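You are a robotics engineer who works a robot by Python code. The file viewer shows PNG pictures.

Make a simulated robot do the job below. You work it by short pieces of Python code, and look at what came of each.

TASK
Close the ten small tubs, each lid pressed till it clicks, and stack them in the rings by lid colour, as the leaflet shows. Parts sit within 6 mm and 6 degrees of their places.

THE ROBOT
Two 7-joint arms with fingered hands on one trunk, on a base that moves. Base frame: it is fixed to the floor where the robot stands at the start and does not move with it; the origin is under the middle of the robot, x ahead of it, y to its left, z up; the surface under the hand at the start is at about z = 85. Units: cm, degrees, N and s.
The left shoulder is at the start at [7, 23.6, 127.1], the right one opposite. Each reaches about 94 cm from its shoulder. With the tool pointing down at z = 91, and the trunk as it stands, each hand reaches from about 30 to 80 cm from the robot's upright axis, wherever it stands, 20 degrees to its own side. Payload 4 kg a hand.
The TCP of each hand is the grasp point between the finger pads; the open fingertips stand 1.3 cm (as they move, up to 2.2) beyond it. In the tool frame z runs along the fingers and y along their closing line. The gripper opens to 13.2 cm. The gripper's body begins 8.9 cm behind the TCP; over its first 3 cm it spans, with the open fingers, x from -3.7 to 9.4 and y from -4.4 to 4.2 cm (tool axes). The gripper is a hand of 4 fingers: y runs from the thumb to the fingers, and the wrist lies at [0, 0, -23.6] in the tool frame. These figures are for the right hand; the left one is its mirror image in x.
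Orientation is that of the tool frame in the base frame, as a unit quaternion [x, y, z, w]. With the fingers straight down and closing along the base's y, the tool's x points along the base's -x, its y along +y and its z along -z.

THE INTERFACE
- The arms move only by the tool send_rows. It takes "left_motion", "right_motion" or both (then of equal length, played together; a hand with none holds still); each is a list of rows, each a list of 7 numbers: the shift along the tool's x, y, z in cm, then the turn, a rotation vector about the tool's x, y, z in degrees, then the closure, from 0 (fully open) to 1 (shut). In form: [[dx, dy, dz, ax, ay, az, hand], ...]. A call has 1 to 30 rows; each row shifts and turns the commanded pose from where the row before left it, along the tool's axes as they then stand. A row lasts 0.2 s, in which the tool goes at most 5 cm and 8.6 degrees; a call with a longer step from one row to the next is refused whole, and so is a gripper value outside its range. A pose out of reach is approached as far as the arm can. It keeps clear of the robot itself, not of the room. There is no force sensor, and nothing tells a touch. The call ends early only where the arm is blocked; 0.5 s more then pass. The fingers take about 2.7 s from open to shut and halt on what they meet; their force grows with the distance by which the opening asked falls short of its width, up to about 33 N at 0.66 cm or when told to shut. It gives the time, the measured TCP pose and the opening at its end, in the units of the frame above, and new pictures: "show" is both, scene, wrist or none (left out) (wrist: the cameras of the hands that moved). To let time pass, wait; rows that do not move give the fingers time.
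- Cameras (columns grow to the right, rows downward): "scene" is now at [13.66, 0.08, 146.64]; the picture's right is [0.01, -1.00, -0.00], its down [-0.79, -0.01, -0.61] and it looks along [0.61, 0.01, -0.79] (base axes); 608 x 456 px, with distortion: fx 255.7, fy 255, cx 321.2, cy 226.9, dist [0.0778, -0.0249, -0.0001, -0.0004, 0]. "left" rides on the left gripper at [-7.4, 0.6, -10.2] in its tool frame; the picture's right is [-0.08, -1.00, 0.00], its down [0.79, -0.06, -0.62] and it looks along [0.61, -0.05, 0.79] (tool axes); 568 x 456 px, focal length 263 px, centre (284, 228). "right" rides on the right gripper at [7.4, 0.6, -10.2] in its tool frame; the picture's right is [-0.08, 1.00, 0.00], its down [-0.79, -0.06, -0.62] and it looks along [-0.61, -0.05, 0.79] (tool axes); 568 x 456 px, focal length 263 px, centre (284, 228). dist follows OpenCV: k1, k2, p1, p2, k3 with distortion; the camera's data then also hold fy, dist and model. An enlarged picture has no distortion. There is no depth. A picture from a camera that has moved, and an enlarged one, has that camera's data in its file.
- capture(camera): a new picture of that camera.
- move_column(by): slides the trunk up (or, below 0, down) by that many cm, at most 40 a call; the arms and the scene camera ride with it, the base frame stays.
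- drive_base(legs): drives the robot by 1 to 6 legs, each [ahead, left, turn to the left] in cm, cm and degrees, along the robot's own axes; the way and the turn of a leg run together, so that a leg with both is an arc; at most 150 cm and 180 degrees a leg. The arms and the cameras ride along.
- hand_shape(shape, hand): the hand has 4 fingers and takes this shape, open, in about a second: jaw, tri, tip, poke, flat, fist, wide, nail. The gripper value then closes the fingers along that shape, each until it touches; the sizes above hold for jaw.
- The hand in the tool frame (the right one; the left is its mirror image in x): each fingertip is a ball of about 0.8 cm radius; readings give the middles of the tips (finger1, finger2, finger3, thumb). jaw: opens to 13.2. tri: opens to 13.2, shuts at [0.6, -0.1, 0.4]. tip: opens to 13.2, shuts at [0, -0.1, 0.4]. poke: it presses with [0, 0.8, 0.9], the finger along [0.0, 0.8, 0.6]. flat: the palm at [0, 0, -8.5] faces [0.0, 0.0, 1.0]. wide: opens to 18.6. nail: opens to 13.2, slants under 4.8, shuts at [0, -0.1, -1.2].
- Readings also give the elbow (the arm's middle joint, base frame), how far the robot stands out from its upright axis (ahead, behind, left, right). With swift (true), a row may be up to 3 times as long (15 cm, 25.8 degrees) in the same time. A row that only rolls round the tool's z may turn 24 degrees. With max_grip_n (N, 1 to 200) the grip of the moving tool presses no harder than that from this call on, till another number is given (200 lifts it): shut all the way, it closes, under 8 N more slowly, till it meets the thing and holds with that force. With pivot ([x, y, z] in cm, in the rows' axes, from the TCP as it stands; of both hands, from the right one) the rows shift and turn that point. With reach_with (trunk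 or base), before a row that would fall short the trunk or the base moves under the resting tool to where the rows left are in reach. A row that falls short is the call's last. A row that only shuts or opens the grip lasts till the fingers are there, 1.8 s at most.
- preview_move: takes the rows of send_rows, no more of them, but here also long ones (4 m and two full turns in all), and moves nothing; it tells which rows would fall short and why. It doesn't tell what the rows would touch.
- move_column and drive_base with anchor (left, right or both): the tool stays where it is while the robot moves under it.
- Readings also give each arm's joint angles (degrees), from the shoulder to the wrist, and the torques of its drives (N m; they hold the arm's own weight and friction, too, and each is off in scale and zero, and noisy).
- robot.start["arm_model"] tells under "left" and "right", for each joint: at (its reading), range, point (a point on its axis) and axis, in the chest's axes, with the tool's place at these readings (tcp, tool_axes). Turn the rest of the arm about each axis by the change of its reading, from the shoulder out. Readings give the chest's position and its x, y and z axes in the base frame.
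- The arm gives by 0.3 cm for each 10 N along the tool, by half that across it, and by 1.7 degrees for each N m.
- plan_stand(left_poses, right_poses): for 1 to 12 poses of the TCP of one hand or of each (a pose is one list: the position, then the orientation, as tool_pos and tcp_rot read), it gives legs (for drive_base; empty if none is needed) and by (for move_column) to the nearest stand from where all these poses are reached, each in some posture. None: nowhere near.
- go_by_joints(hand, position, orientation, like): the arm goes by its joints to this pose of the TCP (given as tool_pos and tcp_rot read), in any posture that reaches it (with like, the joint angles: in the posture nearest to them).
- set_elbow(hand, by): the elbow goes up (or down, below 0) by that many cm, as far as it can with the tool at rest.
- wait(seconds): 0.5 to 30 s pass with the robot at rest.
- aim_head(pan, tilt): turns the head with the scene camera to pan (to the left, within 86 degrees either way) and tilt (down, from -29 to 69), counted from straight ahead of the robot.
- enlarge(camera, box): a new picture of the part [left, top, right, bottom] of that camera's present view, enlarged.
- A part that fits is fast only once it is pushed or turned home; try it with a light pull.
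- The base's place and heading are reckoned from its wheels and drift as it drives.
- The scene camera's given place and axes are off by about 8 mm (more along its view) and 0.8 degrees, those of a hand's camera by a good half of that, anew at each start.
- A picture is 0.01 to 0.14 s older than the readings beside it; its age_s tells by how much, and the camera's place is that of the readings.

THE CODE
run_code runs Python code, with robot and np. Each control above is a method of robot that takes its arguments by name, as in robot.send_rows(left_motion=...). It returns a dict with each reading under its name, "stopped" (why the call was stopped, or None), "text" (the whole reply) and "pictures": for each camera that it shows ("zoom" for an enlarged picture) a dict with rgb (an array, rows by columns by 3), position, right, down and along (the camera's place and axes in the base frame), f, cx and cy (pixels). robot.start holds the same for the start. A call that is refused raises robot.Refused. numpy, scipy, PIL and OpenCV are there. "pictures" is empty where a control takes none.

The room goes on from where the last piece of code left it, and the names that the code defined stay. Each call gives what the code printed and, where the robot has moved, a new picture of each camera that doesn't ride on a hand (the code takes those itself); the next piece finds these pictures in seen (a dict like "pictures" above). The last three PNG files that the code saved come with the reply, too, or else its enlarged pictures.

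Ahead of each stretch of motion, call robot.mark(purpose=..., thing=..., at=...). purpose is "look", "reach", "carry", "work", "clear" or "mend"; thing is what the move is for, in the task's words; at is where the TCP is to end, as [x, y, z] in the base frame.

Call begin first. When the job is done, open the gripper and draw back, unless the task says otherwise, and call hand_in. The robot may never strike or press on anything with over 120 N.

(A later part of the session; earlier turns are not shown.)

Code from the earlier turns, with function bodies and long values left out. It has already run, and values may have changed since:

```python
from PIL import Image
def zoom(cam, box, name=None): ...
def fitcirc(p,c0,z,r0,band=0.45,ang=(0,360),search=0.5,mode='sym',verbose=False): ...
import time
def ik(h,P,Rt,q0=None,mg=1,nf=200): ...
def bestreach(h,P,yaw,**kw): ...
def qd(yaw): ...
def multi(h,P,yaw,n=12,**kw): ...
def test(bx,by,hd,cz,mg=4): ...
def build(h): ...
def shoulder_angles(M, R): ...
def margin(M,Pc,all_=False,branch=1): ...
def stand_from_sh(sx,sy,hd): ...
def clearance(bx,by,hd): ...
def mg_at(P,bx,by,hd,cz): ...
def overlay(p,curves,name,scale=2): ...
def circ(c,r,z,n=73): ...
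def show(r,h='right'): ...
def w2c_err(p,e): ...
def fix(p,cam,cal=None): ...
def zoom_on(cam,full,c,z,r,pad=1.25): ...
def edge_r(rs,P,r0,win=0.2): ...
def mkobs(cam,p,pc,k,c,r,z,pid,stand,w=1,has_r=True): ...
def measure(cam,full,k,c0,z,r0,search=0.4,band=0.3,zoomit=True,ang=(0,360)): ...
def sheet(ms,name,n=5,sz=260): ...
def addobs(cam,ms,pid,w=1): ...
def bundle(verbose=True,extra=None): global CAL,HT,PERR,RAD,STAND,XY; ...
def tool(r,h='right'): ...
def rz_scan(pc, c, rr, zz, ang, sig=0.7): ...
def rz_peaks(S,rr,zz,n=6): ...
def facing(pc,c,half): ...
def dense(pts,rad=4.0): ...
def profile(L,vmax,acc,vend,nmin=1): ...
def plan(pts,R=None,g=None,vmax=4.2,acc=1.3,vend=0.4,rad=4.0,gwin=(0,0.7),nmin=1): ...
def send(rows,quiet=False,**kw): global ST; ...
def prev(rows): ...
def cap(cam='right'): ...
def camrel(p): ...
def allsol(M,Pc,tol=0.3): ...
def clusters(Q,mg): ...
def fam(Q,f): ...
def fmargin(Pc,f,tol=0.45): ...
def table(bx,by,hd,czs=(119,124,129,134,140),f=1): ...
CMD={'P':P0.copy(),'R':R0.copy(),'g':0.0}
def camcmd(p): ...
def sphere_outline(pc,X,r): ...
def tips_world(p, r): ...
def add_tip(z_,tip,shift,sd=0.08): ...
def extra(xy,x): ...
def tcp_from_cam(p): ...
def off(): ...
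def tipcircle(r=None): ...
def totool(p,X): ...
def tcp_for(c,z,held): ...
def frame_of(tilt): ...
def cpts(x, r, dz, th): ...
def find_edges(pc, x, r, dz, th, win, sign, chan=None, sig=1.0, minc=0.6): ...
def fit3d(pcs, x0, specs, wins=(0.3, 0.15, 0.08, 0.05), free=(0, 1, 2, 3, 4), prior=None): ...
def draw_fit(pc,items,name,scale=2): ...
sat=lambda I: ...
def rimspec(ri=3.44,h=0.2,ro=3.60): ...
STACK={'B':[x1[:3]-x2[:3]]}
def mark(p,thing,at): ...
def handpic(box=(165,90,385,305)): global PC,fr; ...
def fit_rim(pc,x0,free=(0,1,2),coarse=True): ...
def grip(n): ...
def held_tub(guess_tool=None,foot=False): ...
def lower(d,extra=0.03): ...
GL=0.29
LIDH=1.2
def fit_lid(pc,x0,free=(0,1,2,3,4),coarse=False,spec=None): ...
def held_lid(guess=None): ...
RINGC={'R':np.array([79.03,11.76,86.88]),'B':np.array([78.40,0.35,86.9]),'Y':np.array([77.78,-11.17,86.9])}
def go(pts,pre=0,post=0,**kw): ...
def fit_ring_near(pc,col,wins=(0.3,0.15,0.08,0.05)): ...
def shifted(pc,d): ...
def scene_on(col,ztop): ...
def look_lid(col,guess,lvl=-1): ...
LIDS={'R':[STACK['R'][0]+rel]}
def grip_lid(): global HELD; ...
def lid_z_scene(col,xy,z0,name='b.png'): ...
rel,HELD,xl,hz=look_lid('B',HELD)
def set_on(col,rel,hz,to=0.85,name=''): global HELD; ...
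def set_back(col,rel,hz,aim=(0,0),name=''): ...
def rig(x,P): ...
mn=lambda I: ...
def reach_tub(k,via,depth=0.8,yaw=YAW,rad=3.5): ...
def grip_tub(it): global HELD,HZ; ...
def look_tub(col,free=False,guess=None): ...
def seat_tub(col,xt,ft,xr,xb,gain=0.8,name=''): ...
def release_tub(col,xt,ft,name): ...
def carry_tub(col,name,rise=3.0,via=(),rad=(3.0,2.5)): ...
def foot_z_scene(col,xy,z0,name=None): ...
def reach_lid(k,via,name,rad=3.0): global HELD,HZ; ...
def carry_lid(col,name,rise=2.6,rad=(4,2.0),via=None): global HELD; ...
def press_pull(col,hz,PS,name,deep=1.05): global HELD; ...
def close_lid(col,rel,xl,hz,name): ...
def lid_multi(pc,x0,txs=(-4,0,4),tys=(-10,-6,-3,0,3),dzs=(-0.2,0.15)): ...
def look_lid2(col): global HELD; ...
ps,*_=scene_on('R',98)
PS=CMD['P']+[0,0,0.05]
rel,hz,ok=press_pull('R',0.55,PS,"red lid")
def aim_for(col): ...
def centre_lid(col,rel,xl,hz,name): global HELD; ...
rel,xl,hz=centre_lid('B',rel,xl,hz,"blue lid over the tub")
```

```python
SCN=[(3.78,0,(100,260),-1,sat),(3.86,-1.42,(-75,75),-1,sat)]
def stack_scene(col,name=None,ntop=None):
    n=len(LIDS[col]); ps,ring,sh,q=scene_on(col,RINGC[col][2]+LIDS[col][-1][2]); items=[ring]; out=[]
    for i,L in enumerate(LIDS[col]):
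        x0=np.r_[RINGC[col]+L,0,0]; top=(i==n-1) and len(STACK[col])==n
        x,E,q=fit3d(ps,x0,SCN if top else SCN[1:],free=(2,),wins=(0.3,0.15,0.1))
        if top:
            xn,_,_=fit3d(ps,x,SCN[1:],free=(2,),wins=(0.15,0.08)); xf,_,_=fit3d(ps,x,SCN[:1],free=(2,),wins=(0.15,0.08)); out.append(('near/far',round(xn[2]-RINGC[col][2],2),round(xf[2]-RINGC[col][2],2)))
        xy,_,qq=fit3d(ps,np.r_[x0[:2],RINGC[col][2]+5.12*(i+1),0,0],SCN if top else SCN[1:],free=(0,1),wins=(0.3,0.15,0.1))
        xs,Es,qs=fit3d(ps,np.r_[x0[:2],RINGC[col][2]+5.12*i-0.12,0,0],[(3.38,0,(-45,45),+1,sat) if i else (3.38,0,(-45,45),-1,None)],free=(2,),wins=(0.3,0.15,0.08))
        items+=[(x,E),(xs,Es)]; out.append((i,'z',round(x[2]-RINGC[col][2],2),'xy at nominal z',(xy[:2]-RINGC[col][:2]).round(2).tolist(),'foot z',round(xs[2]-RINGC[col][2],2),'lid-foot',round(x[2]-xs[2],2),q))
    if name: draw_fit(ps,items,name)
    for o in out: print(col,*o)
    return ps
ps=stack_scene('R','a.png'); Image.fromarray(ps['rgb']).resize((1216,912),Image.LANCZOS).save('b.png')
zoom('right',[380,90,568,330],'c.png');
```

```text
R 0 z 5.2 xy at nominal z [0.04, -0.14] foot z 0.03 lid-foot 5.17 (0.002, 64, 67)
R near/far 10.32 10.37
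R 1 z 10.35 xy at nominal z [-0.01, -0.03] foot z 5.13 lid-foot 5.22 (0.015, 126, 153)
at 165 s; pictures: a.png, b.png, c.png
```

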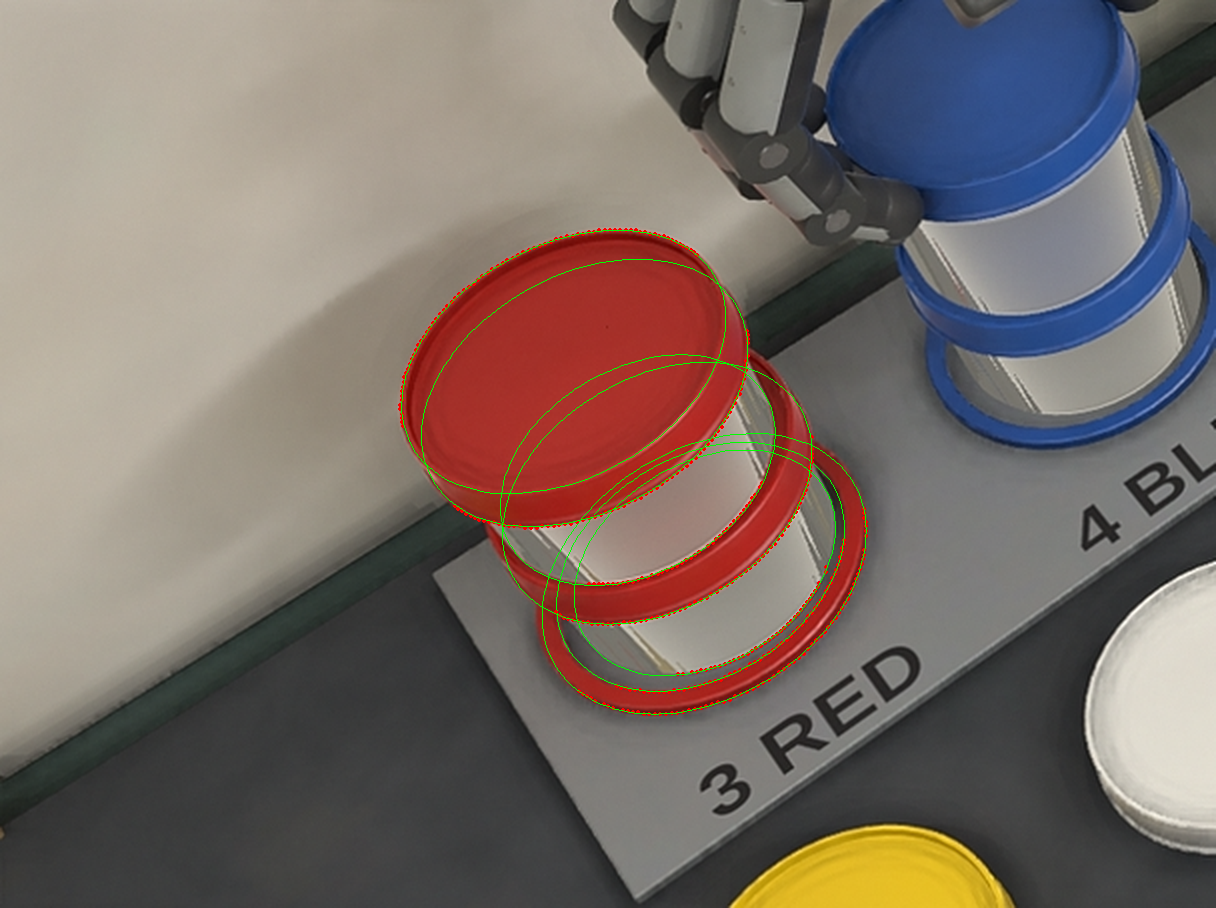

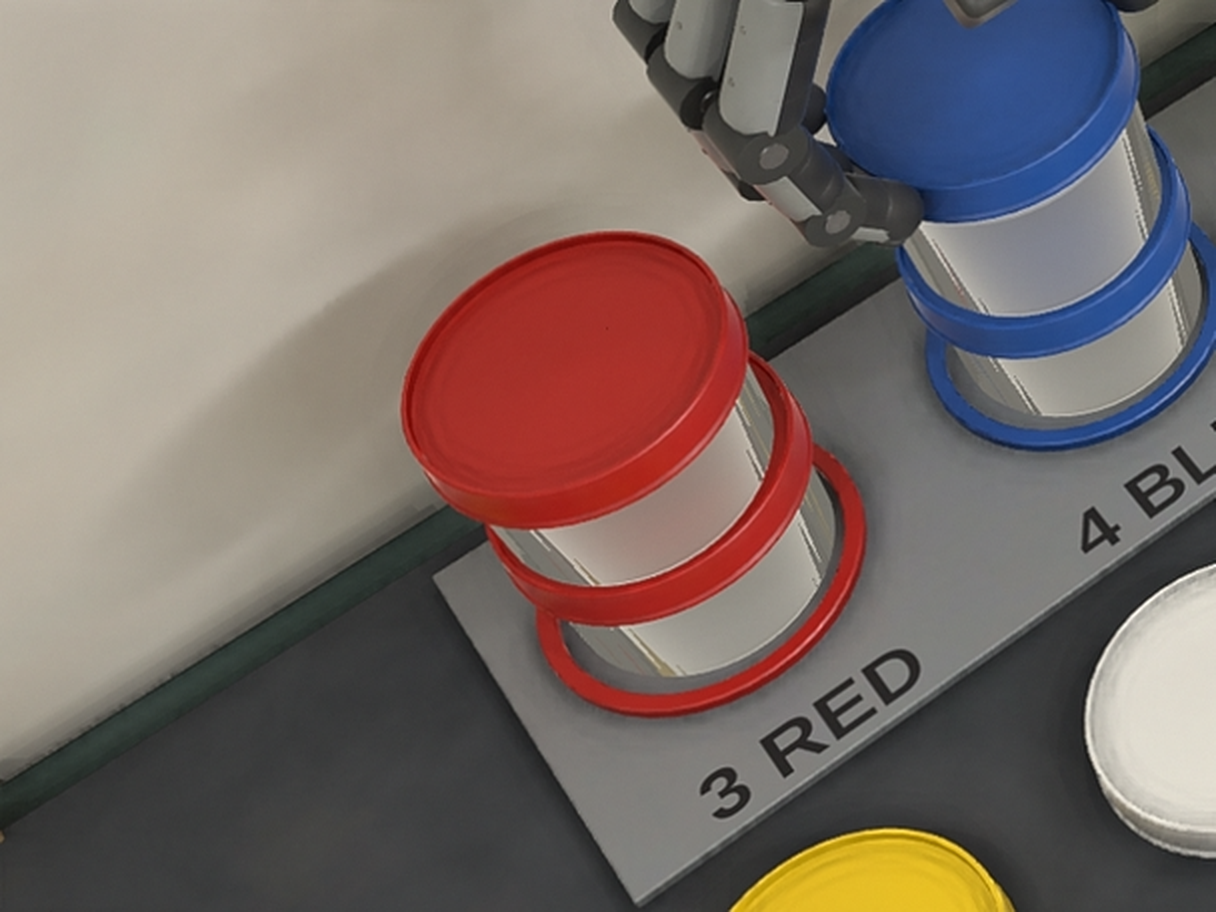

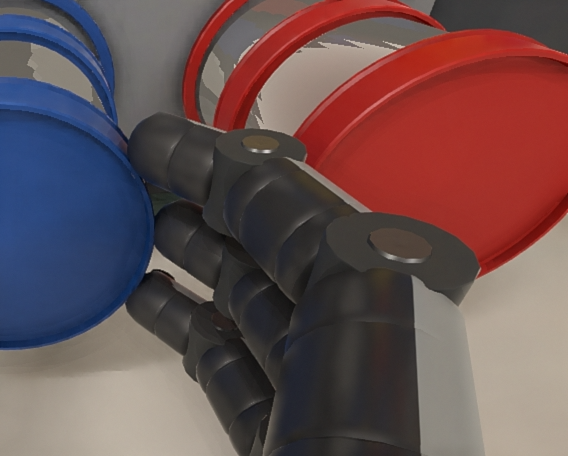

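```python
_handpic=handpic
def handpic(box=(165,90,385,305)):
    time.sleep(0.7); return _handpic(box)
def close_lid(col,rel,xl,hz,name):
    global HELD
    assert np.linalg.norm(rel[:2])<0.11 and np.abs(xl[3:]).max()<2.5 and 1.5<hz<2.4
    tg=CMD['P']-[0,0,hz-0.33]; mark("work",name+" onto the tub",tg)
    send(plan([tg],vmax=0.42,vend=0.2))
    rel,HELD,xl,hz=look_lid(col,HELD)
    assert hz<0.8 and np.abs(xl[3:]).max()<2 and np.linalg.norm(rel[:2])<0.25 and HELD[2]<0.22,'not on'
    return press_pull(col,hz,CMD['P']+[0,0,0.2],name)
rel,hz,ok=close_lid('B',rel,xl,hz,"blue lid"); print('fast:',ok)
```

```text
t 166.5 n 4 cmd [78.38  0.25 96.98] err [ 0.01 -0.18  0.34] [-0.   -0.11  0.21] open 6.85 tips [[2.3, 3.57, 0.5], [0.02, 4.31, 0.53], [-2.27, 3.67, 0.51], [0.02, -4.93, 0.27]] J [85.9, 11.2, -117.8, 42.6, -66.5, 17.5, 37.3] tq [19.29, -1.21, 3.45, -2.72, 0.2, 0.1, 0.19]
hand: lid-rim [ 0.19 -0.06  0.36] tilt [-0.3  0.1] in tool [-0.13 -0.35  0.13] (0.008, 171, 182) (0.009, 74, 74) off [ 0.04 -0.2   0.18]
scene: lid top above rim (all, near, far) [0.49 0.5  0.48] ((0.019, 80, 101), array([0.13, 0.08, 0.  ]))
t 167.4 n 4 cmd [78.38  0.25 96.13] err [ 0.06 -0.3   0.94] [-0.01 -0.34  0.09] open 6.76 tips [[2.27, 3.45, 0.45], [0.0, 4.19, 0.55], [-2.27, 3.67, 0.51], [0.06, -4.83, 0.35]] J [85.4, 10.8, -118.1, 41.4, -66.1, 17.8, 36.9] tq [12.53, -1.02, 1.79, -1.29, 0.6, -0.16, 0.21]
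hand: lid-rim [ 0.18 -0.08  0.21] tilt [ 0.3 -1.4] in tool [-0.09 -0.38  0.08] (0.007, 184, 189) (0.009, 73, 73) off [ 0.01 -0.26  0.83]
scene: lid top above rim (all, near, far) [0.47 0.48 0.47] ((0.021, 69, 98), array([0.12, 0.07, 0.  ]))
foot pressed -4.72 (0.01, 37, 42)
t 168.5 n 3 cmd [78.38  0.25 97.78] err [-0.19 -0.11  0.05] [-0.   -0.11  0.21] open 6.76 tips [[2.27, 3.45, 0.45], [0.0, 4.19, 0.55], [-2.27, 3.67, 0.51], [0.06, -4.83, 0.35]] J [86.6, 12.1, -116.9, 44.5, -67.3, 16.7, 37.8] tq [21.01, -0.92, 3.84, -3.04, -0.01, 0.13, 0.2]
hand: lid-rim [ 0.02 -0.01  1.03] tilt [ 0.2 -0.9] in tool [-0.09 -0.37  0.17] (0.007, 186, 194) (0.011, 69, 69) off [ 0.01 -0.18  0.09]
scene: lid top above rim (all, near, far) [1.18 1.19 1.15] ((0.019, 70, 98), array([0.14, 0.09, 0.  ]))
lid rose 0.71 foot rose 0.65 (0.015, 34, 41)
fast: True
at 168 s; pictures: scene, a.png, b.png, c.png
```

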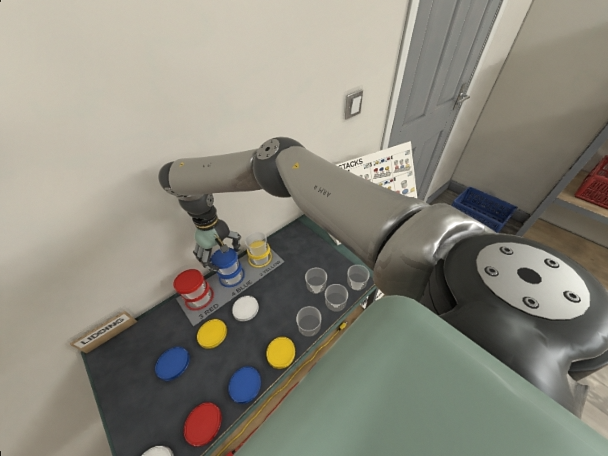

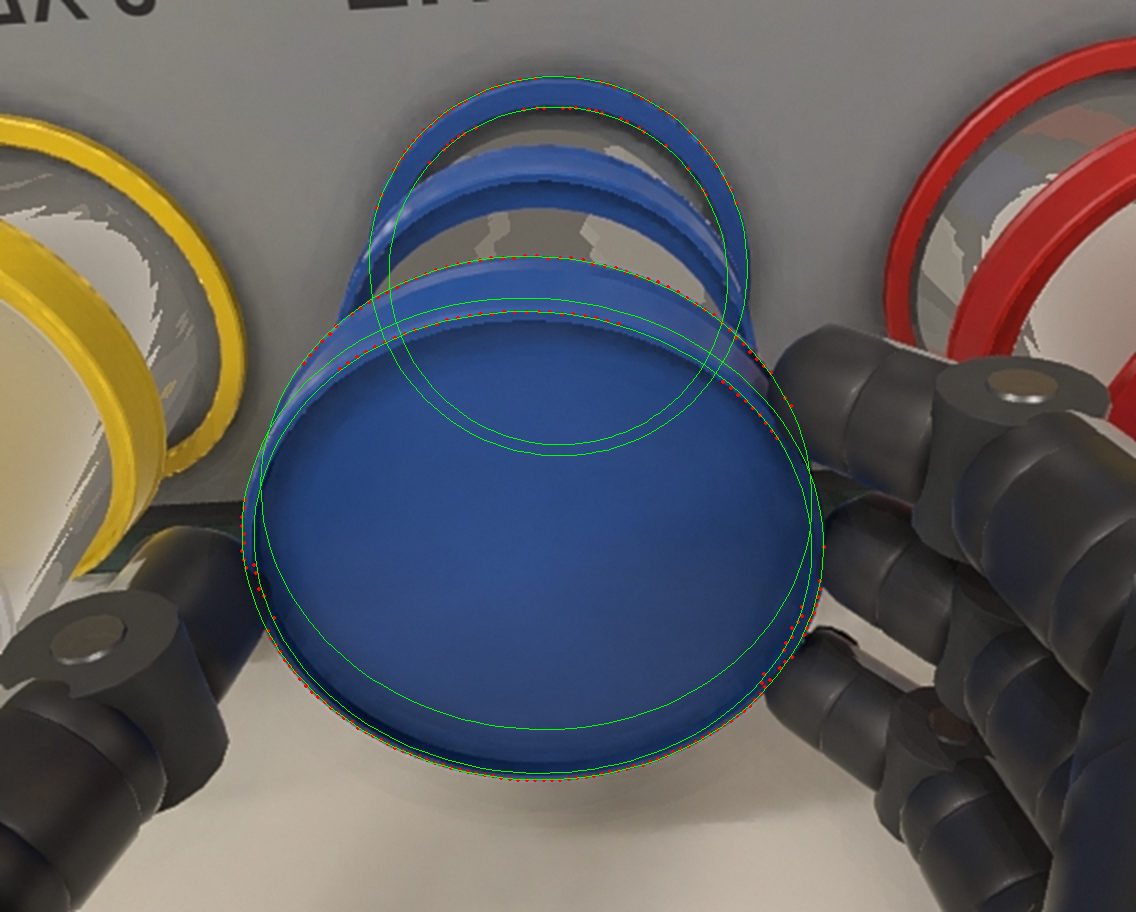

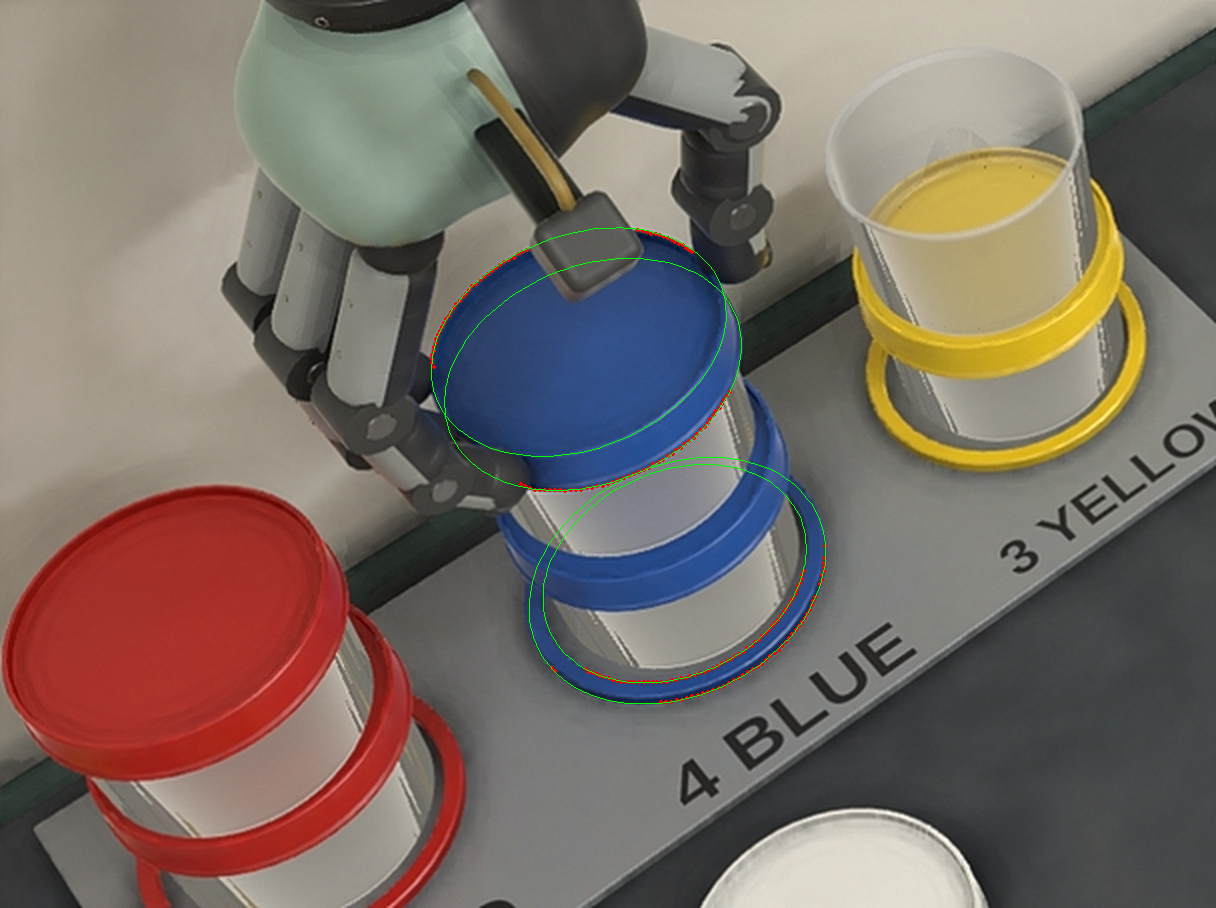

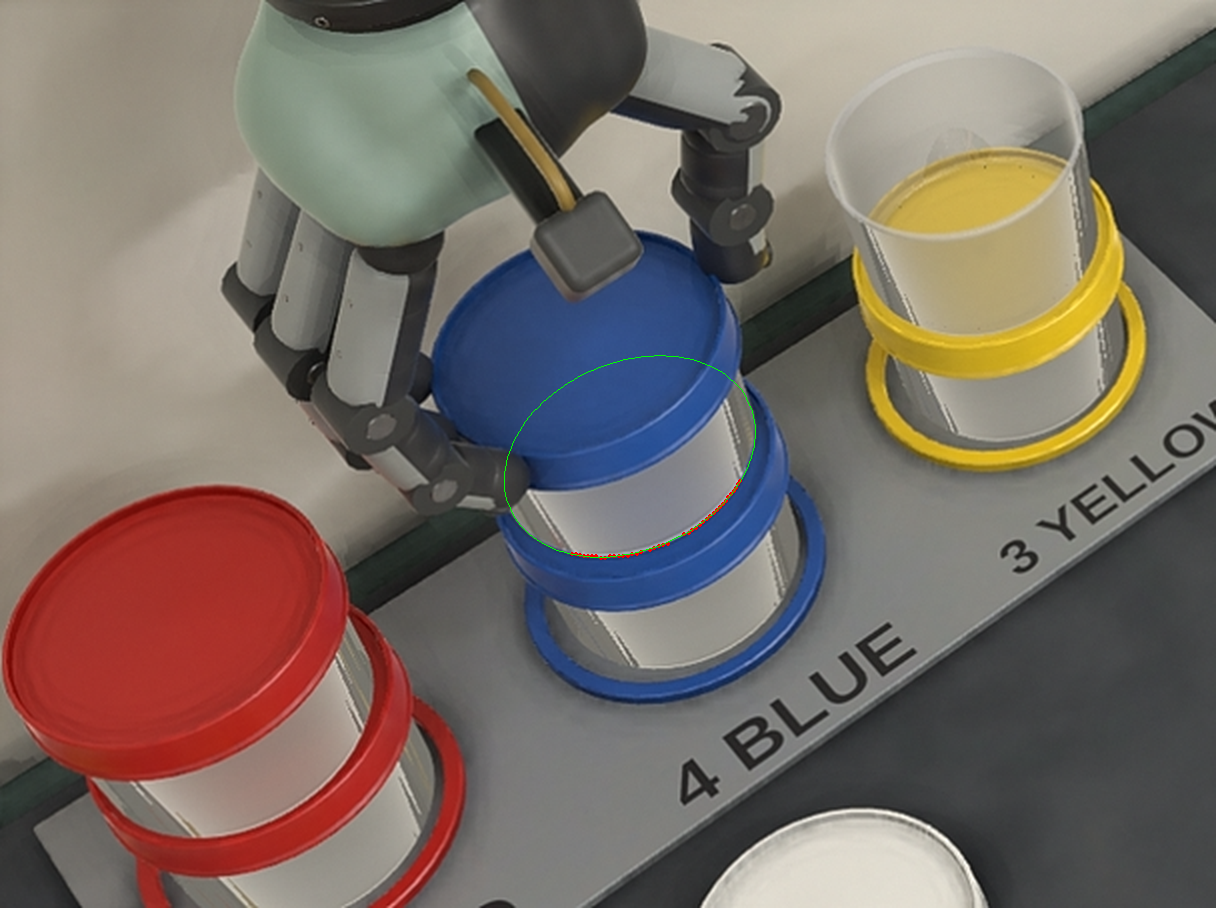

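```python
def set_back(col,rel,hz,aim=(0,0),name='',bias=(-0.06,0)):
    cur=STACK[col][-1][:2]+rel[:2]; d=np.r_[(np.array(aim)-cur)*0.6+bias,-(hz-0.5)-0.12]; P1=CMD['P'].copy()
    mark("carry",name,P1+d); print('set back by',d.round(2))
    send(plan([P1+[d[0],d[1],0.4*d[2]],P1+d],vmax=0.45,vend=0.15,rad=0.2),quiet=True)
    mark("clear",name,CMD['P']+[0,0,4])
    send([[0,0,0,0,0,0,GL]])
    rel,it,xl,hz=look_lid(col,HELD)
    LIDS[col].append(np.r_[STACK[col][-1][:2]+rel[:2],STACK[col][-1][2]+0.5]); print('closed at',LIDS[col][-1].round(2),'height',round(hz,2),'tilt',xl[3:].round(1))
    return hz
LIDSPEC=[(3.78,0,(75,285),-1,sat),(3.63,0,(90,270),+1,None),(3.63,0,(-50,50),+1,None),(3.86,-LIDH,(-55,55),-1,sat)]
def fit_lid(pc,x0,free=(0,1,2,3,4),coarse=False,spec=None):
    x0=np.array(x0,float); spec=spec or LIDSPEC
    if coarse:
        c,rs,P,s=fitcirc(pc,x0[:2],x0[2],3.72,band=0.3,search=0.6); x0[:2]=c
    x,E,q=fit3d(pc,x0,[spec[0],(3.86,-LIDH,(-38,38),-1,sat)],free=[f for f in free if f<3],wins=(0.3,0.15))
    best=None
    for ty in((0,1.2,-1.2) if 4 in free else (0,)):
        y,E,q=fit3d(pc,np.r_[x[:3],0,ty],spec,free=free,wins=(0.1,0.07,0.05))
        sc_=q[1]-1500*q[0]
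        if best is None or sc_>best[0]: best=(sc_,y,E,q)
    return best[1:]
h=set_back('B',rel,hz,aim=aim_for('B'),name="closed blue tub"); assert h<0.7
reach_lid('Y2',[CMD['P']+[0,0,4.0]],"yellow lid",rad=[2.0,4.0]); grip_lid()
rel,xl,hz=carry_lid('Y',"yellow lid to the yellow stack",rise=3.2,rad=(6,2.0))
rel,xl,hz=centre_lid('Y',rel,xl,hz,"yellow lid over the tub")
```

```text
set back by [-0.06  0.03 -0.8 ]
t 170.9 n 1 cmd [78.32  0.27 96.98] err [-0.16 -0.07  0.19] [-0.   -0.11  0.21] open 9.39 tips [[2.28, 5.52, 0.58], [0.01, 5.5, 0.46], [-2.36, 5.4, 0.44], [0.0, -5.73, 0.36]] J [85.7, 11.6, -117.1, 43.5, -66.7, 16.7, 37.6] tq [21.15, -0.55, 3.97, -2.53, 0.1, 0.06, 0.24]
hand: lid-rim [-0.    0.08  0.41] tilt [-0.2  0.1] in tool [-0.1  -0.39 -0.08] (0.007, 183, 198) (0.01, 76, 76) off [-0.19 -0.03  0.03]
scene: lid top above rim (all, near, far) [0.52 0.51 0.52] ((0.018, 86, 106), array([0.12, 0.09, 0.  ]))
closed at [-0.06 -0.06 10.27] height 0.52 tilt [-0.2  0.1]
t 174.7 n 13 cmd [47.18  4.76 87.56] err [ 0.14 -0.1  -0.14] [-0.   -0.11  0.21] open 9.42 tips [[2.28, 5.52, 0.58], [0.01, 5.5, 0.46], [-2.36, 5.4, 0.44], [0.0, -5.64, 0.45]] J [74.5, 34.5, -117.5, 112.2, -59.9, -25.3, 75.2] tq [13.11, -0.51, 5.06, 2.48, 0.16, 0.18, 0.2]
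lid on mat [46.98  4.67 87.56 -0.2   0.26] (0.01, 274, 282) in tool [ 0.26 -0.02 -0.01] off [ 0.06 -0.08 -0.01]
t 176.2 n 1 cmd [47.18  4.76 87.56] err [ 0.11 -0.08 -0.14] [-0.   -0.11  0.21] open 7.11 tips [[2.33, 3.87, 0.66], [-0.03, 4.41, 0.48], [-2.32, 3.68, 0.46], [-0.04, -5.16, 0.37]] J [74.5, 34.5, -117.5, 112.3, -59.9, -25.3, 75.2] tq [13.64, -0.1, 4.86, 2.72, 0.1, 0.06, 0.25]
tipcircle (array([ 0.17, -0.38,  4.78]), array([-0.01,  0.02, -0.01,  0.  ]))
held lid [46.91  4.42 87.61 -0.29  0.16] (0.009, 269, 277) in tool [ 0.29 -0.29 -0.07] tips [ 0.17 -0.38  4.78]
t 180.6 n 17 cmd [ 77.95 -11.31  98.53] err [-0.2  -0.11  0.01] [-0.   -0.11  0.21] open 6.83 tips [[2.38, 3.69, 0.55], [0.04, 4.23, 0.51], [-2.29, 3.39, 0.5], [0.08, -4.91, 0.45]] J [88.7, 22.5, -121.0, 45.9, -65.1, 20.3, 29.4] tq [21.26, -0.44, 4.08, -3.04, 0.14, -0.06, 0.26]
hand: lid-rim [-0.06  0.01  1.95] tilt [-0.2 -0.1] in tool [ 0.27 -0.35 -0.02] (0.009, 204, 205) (0.011, 88, 88) off [-0.15 -0.16  0.01]
scene: lid top above rim (all, near, far) [1.95 1.96 1.96] ((0.011, 83, 101), array([0.12, 0.09, 0.  ]))
at 181 s; pictures: scene, c.png, a.png, b.png
```

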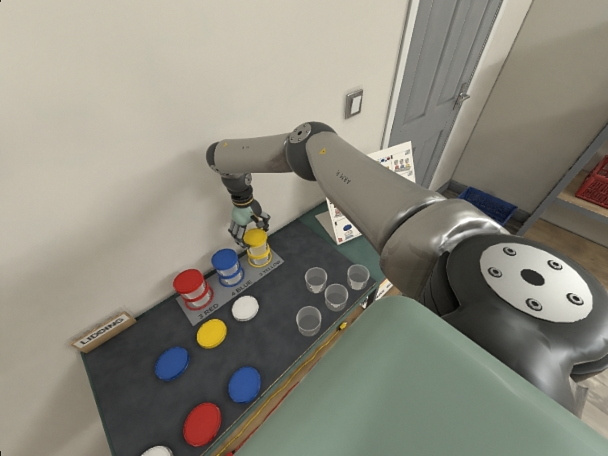

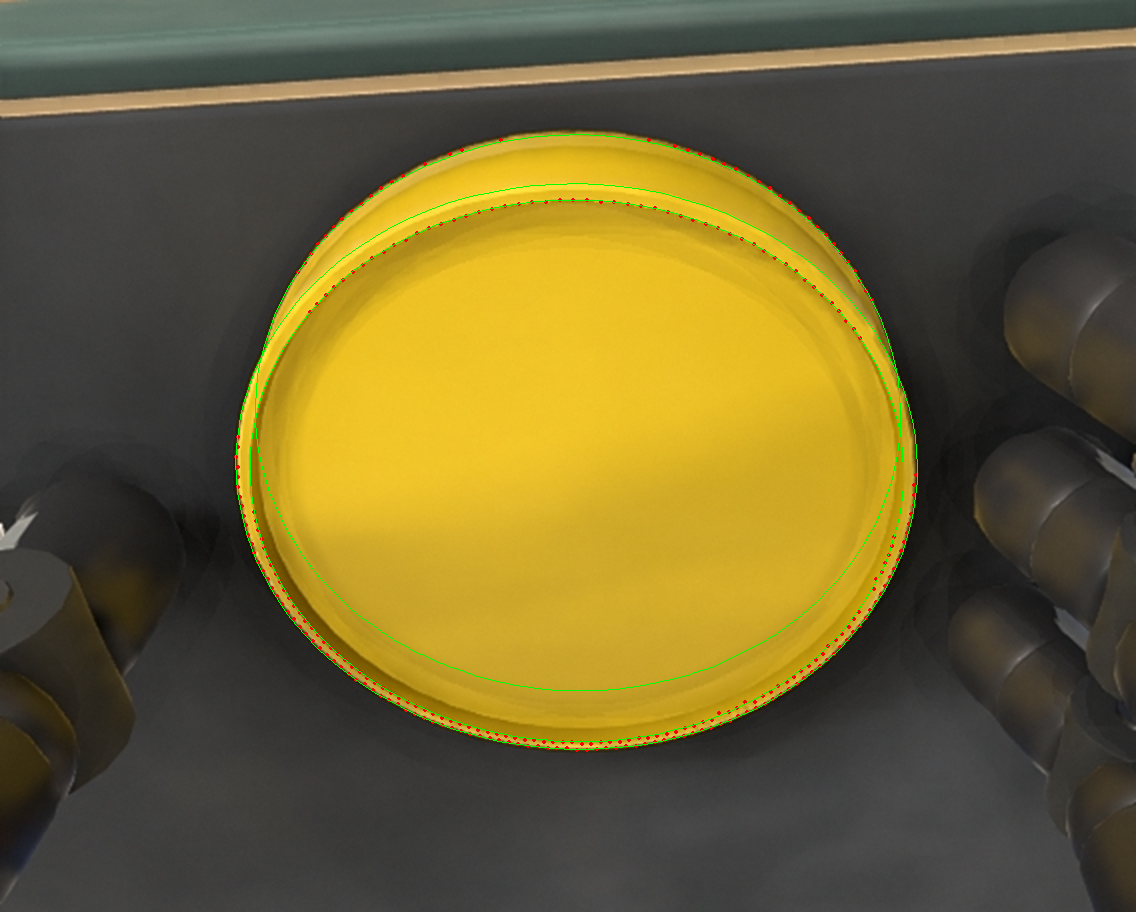

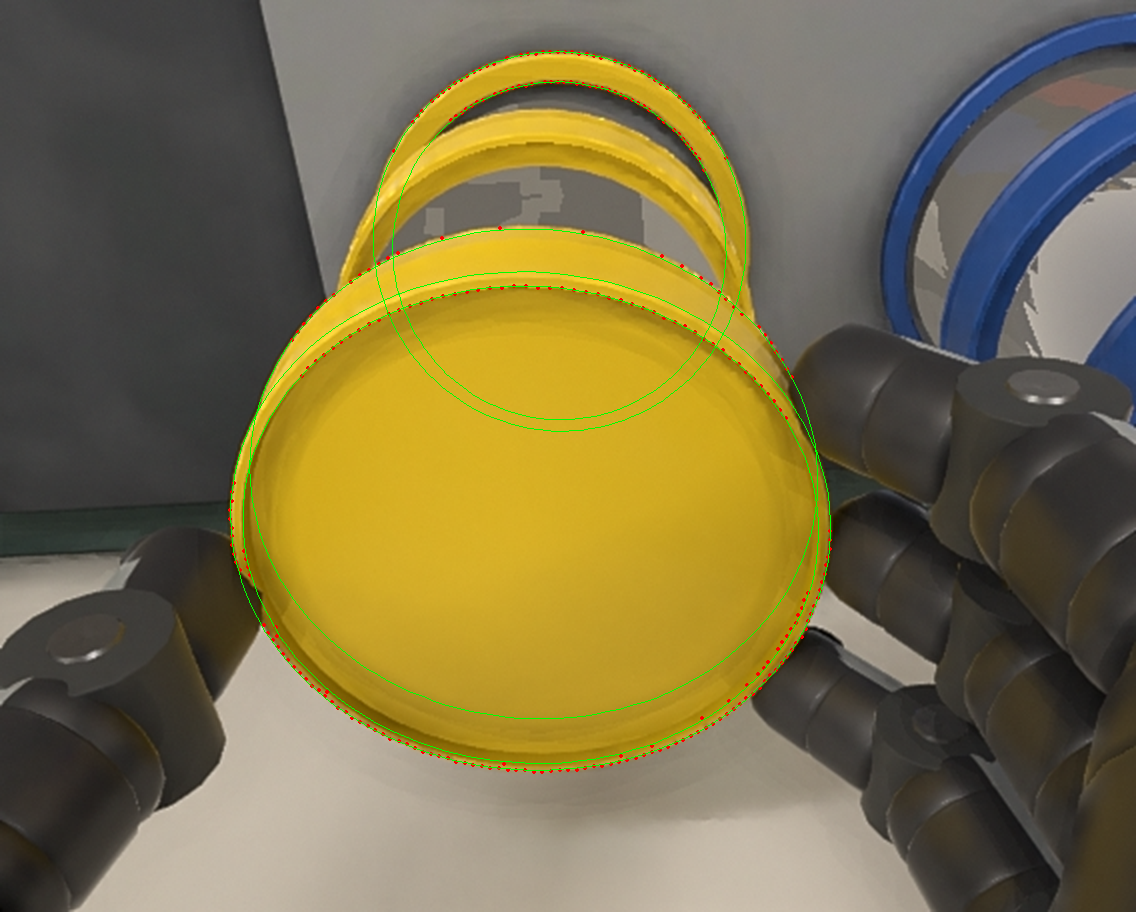

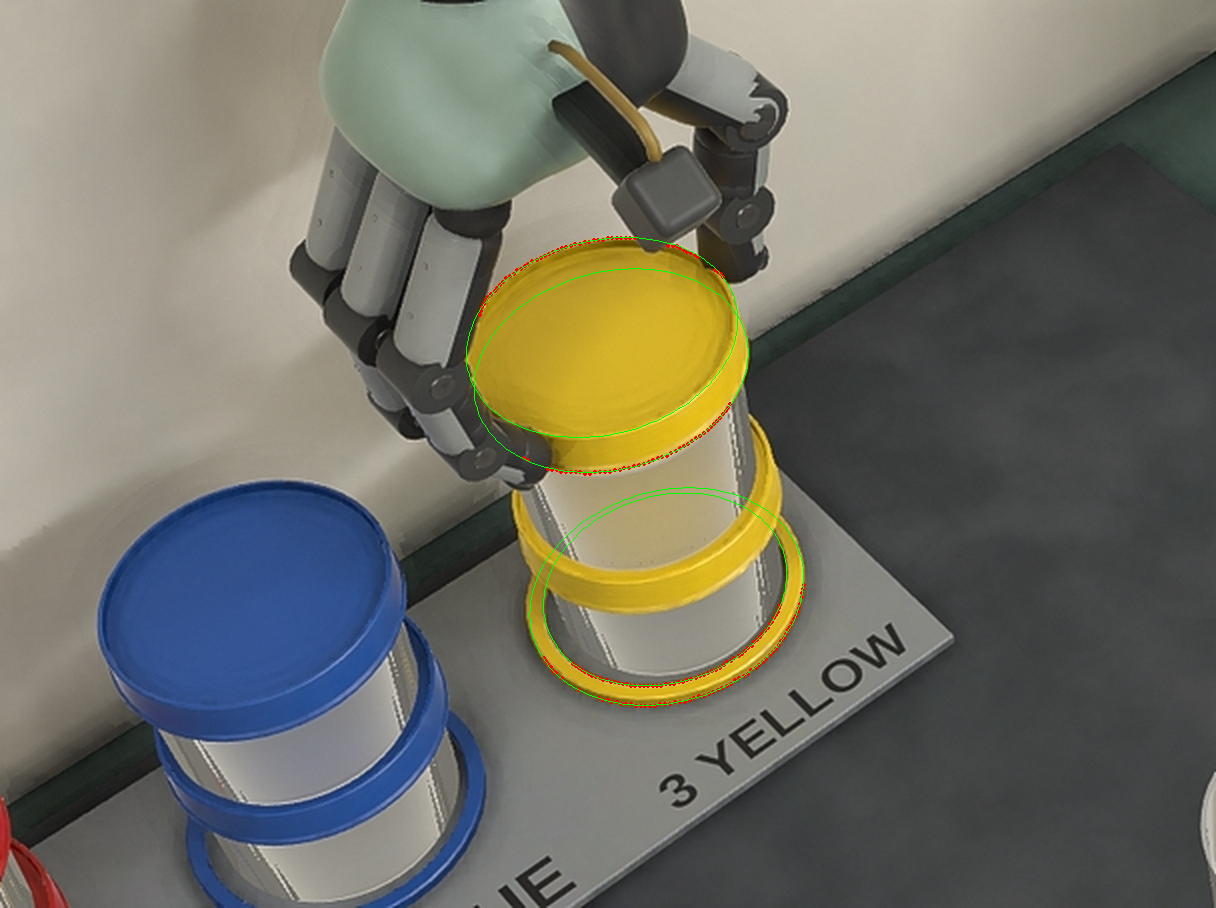

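```python
rel,hz,ok=close_lid('Y',rel,xl,hz,"yellow lid"); print('fast:',ok); assert ok
h=set_back('Y',rel,hz,aim=aim_for('Y'),name="closed yellow tub",bias=(-0.03,0))
for c_ in 'RB': stack_scene(c_)
```

```text
t 181.8 n 4 cmd [ 77.95 -11.31  96.91] err [-0.1  -0.13  0.1 ] [-0.   -0.11  0.21] open 6.83 tips [[2.38, 3.69, 0.55], [0.04, 4.23, 0.51], [-2.29, 3.39, 0.5], [0.08, -4.91, 0.45]] J [87.0, 21.4, -121.4, 43.3, -64.0, 20.8, 28.9] tq [18.76, -1.02, 3.2, -3.14, 0.18, 0.15, 0.21]
hand: lid-rim [-0.03  0.    0.6 ] tilt [-0.2  0.2] in tool [ 0.26 -0.35 -0.06] (0.009, 191, 203) (0.007, 88, 88) off [-0.18 -0.11  0.25]
scene: lid top above rim (all, near, far) [0.63 0.63 0.62] ((0.015, 86, 100), array([0.11, 0.08, 0.  ]))
t 182.8 n 4 cmd [ 77.95 -11.31  96.06] err [ 0.09 -0.08  0.85] [-0.12 -0.34  0.21] open 6.73 tips [[2.38, 3.69, 0.55], [0.0, 4.21, 0.52], [-2.29, 3.39, 0.5], [-0.04, -4.82, 0.33]] J [86.3, 20.5, -121.8, 41.6, -63.7, 21.3, 28.4] tq [13.86, -1.22, 2.27, -1.73, 0.6, 0.0, 0.2]
hand: lid-rim [-0.04  0.11  0.48] tilt [ 0.  -1.4] in tool [ 0.3  -0.36 -0.11] (0.01, 217, 225) (0.008, 96, 96) off [ 0.08 -0.11  0.93]
scene: lid top above rim (all, near, far) [0.52 0.52 0.53] ((0.013, 72, 90), array([0.11, 0.08, 0.  ]))
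foot pressed -4.69 (0.011, 41, 43)
t 183.9 n 3 cmd [ 77.95 -11.31  97.71] err [-0.3  -0.12  0.21] [-0.   -0.11  0.21] open 6.74 tips [[2.38, 3.69, 0.55], [0.0, 4.21, 0.52], [-2.29, 3.39, 0.5], [-0.04, -4.82, 0.33]] J [87.8, 22.1, -120.7, 44.9, -64.9, 20.1, 29.1] tq [20.46, -0.08, 3.88, -2.99, 0.16, 0.01, 0.21]
hand: lid-rim [-0.11  0.18  1.28] tilt [-0.5 -0.3] in tool [ 0.26 -0.33 -0.06] (0.009, 197, 199) (0.009, 96, 96) off [-0.1  -0.05  0.12]
scene: lid top above rim (all, near, far) [1.32 1.3  1.36] ((0.021, 72, 97), array([0.1, 0.1, 0. ]))
lid rose 0.8 foot rose 0.82 (0.008, 40, 43)
fast: True
set back by [ 0.   -0.07 -0.94]
t 186.3 n 1 cmd [ 77.96 -11.38  96.77] err [-0.18 -0.1   0.14] [-0.   -0.11  0.21] open 9.43 tips [[2.3, 5.54, 0.61], [0.0, 5.49, 0.59], [-2.32, 5.55, 0.47], [0.09, -5.74, 0.5]] J [86.6, 21.3, -121.1, 42.9, -64.1, 20.6, 28.6] tq [21.18, -0.71, 3.7, -3.31, 0.09, 0.09, 0.23]
hand: lid-rim [-0.02  0.05  0.61] tilt [-0.3  0.2] in tool [ 0.25 -0.32 -0.33] (0.01, 231, 231) (0.007, 97, 97) off [-0.18 -0.    0.13]
scene: lid top above rim (all, near, far) [0.58 0.57 0.59] ((0.013, 101, 113), array([0.11, 0.09, 0.  ]))
closed at [-0.04 -0.14 10.22] height 0.58 tilt [-0.3  0.2]
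R 0 z 5.21 xy at nominal z [0.05, -0.14] foot z 0.04 lid-foot 5.17 (0.012, 60, 68)
R near/far 10.32 10.37
R 1 z 10.35 xy at nominal z [-0.01, -0.02] foot z 5.12 lid-foot 5.23 (0.015, 131, 151)
B 0 z 5.2 xy at nominal z [0.01, -0.15] foot z 0.0 lid-foot 5.2 (0.018, 55, 67)
B near/far 10.28 10.32
B 1 z 10.3 xy at nominal z [-0.01, -0.08] foot z 5.08 lid-foot 5.23 (0.015, 139, 154)
at 186 s; pictures: scene, c.png, a.png, b.png
```

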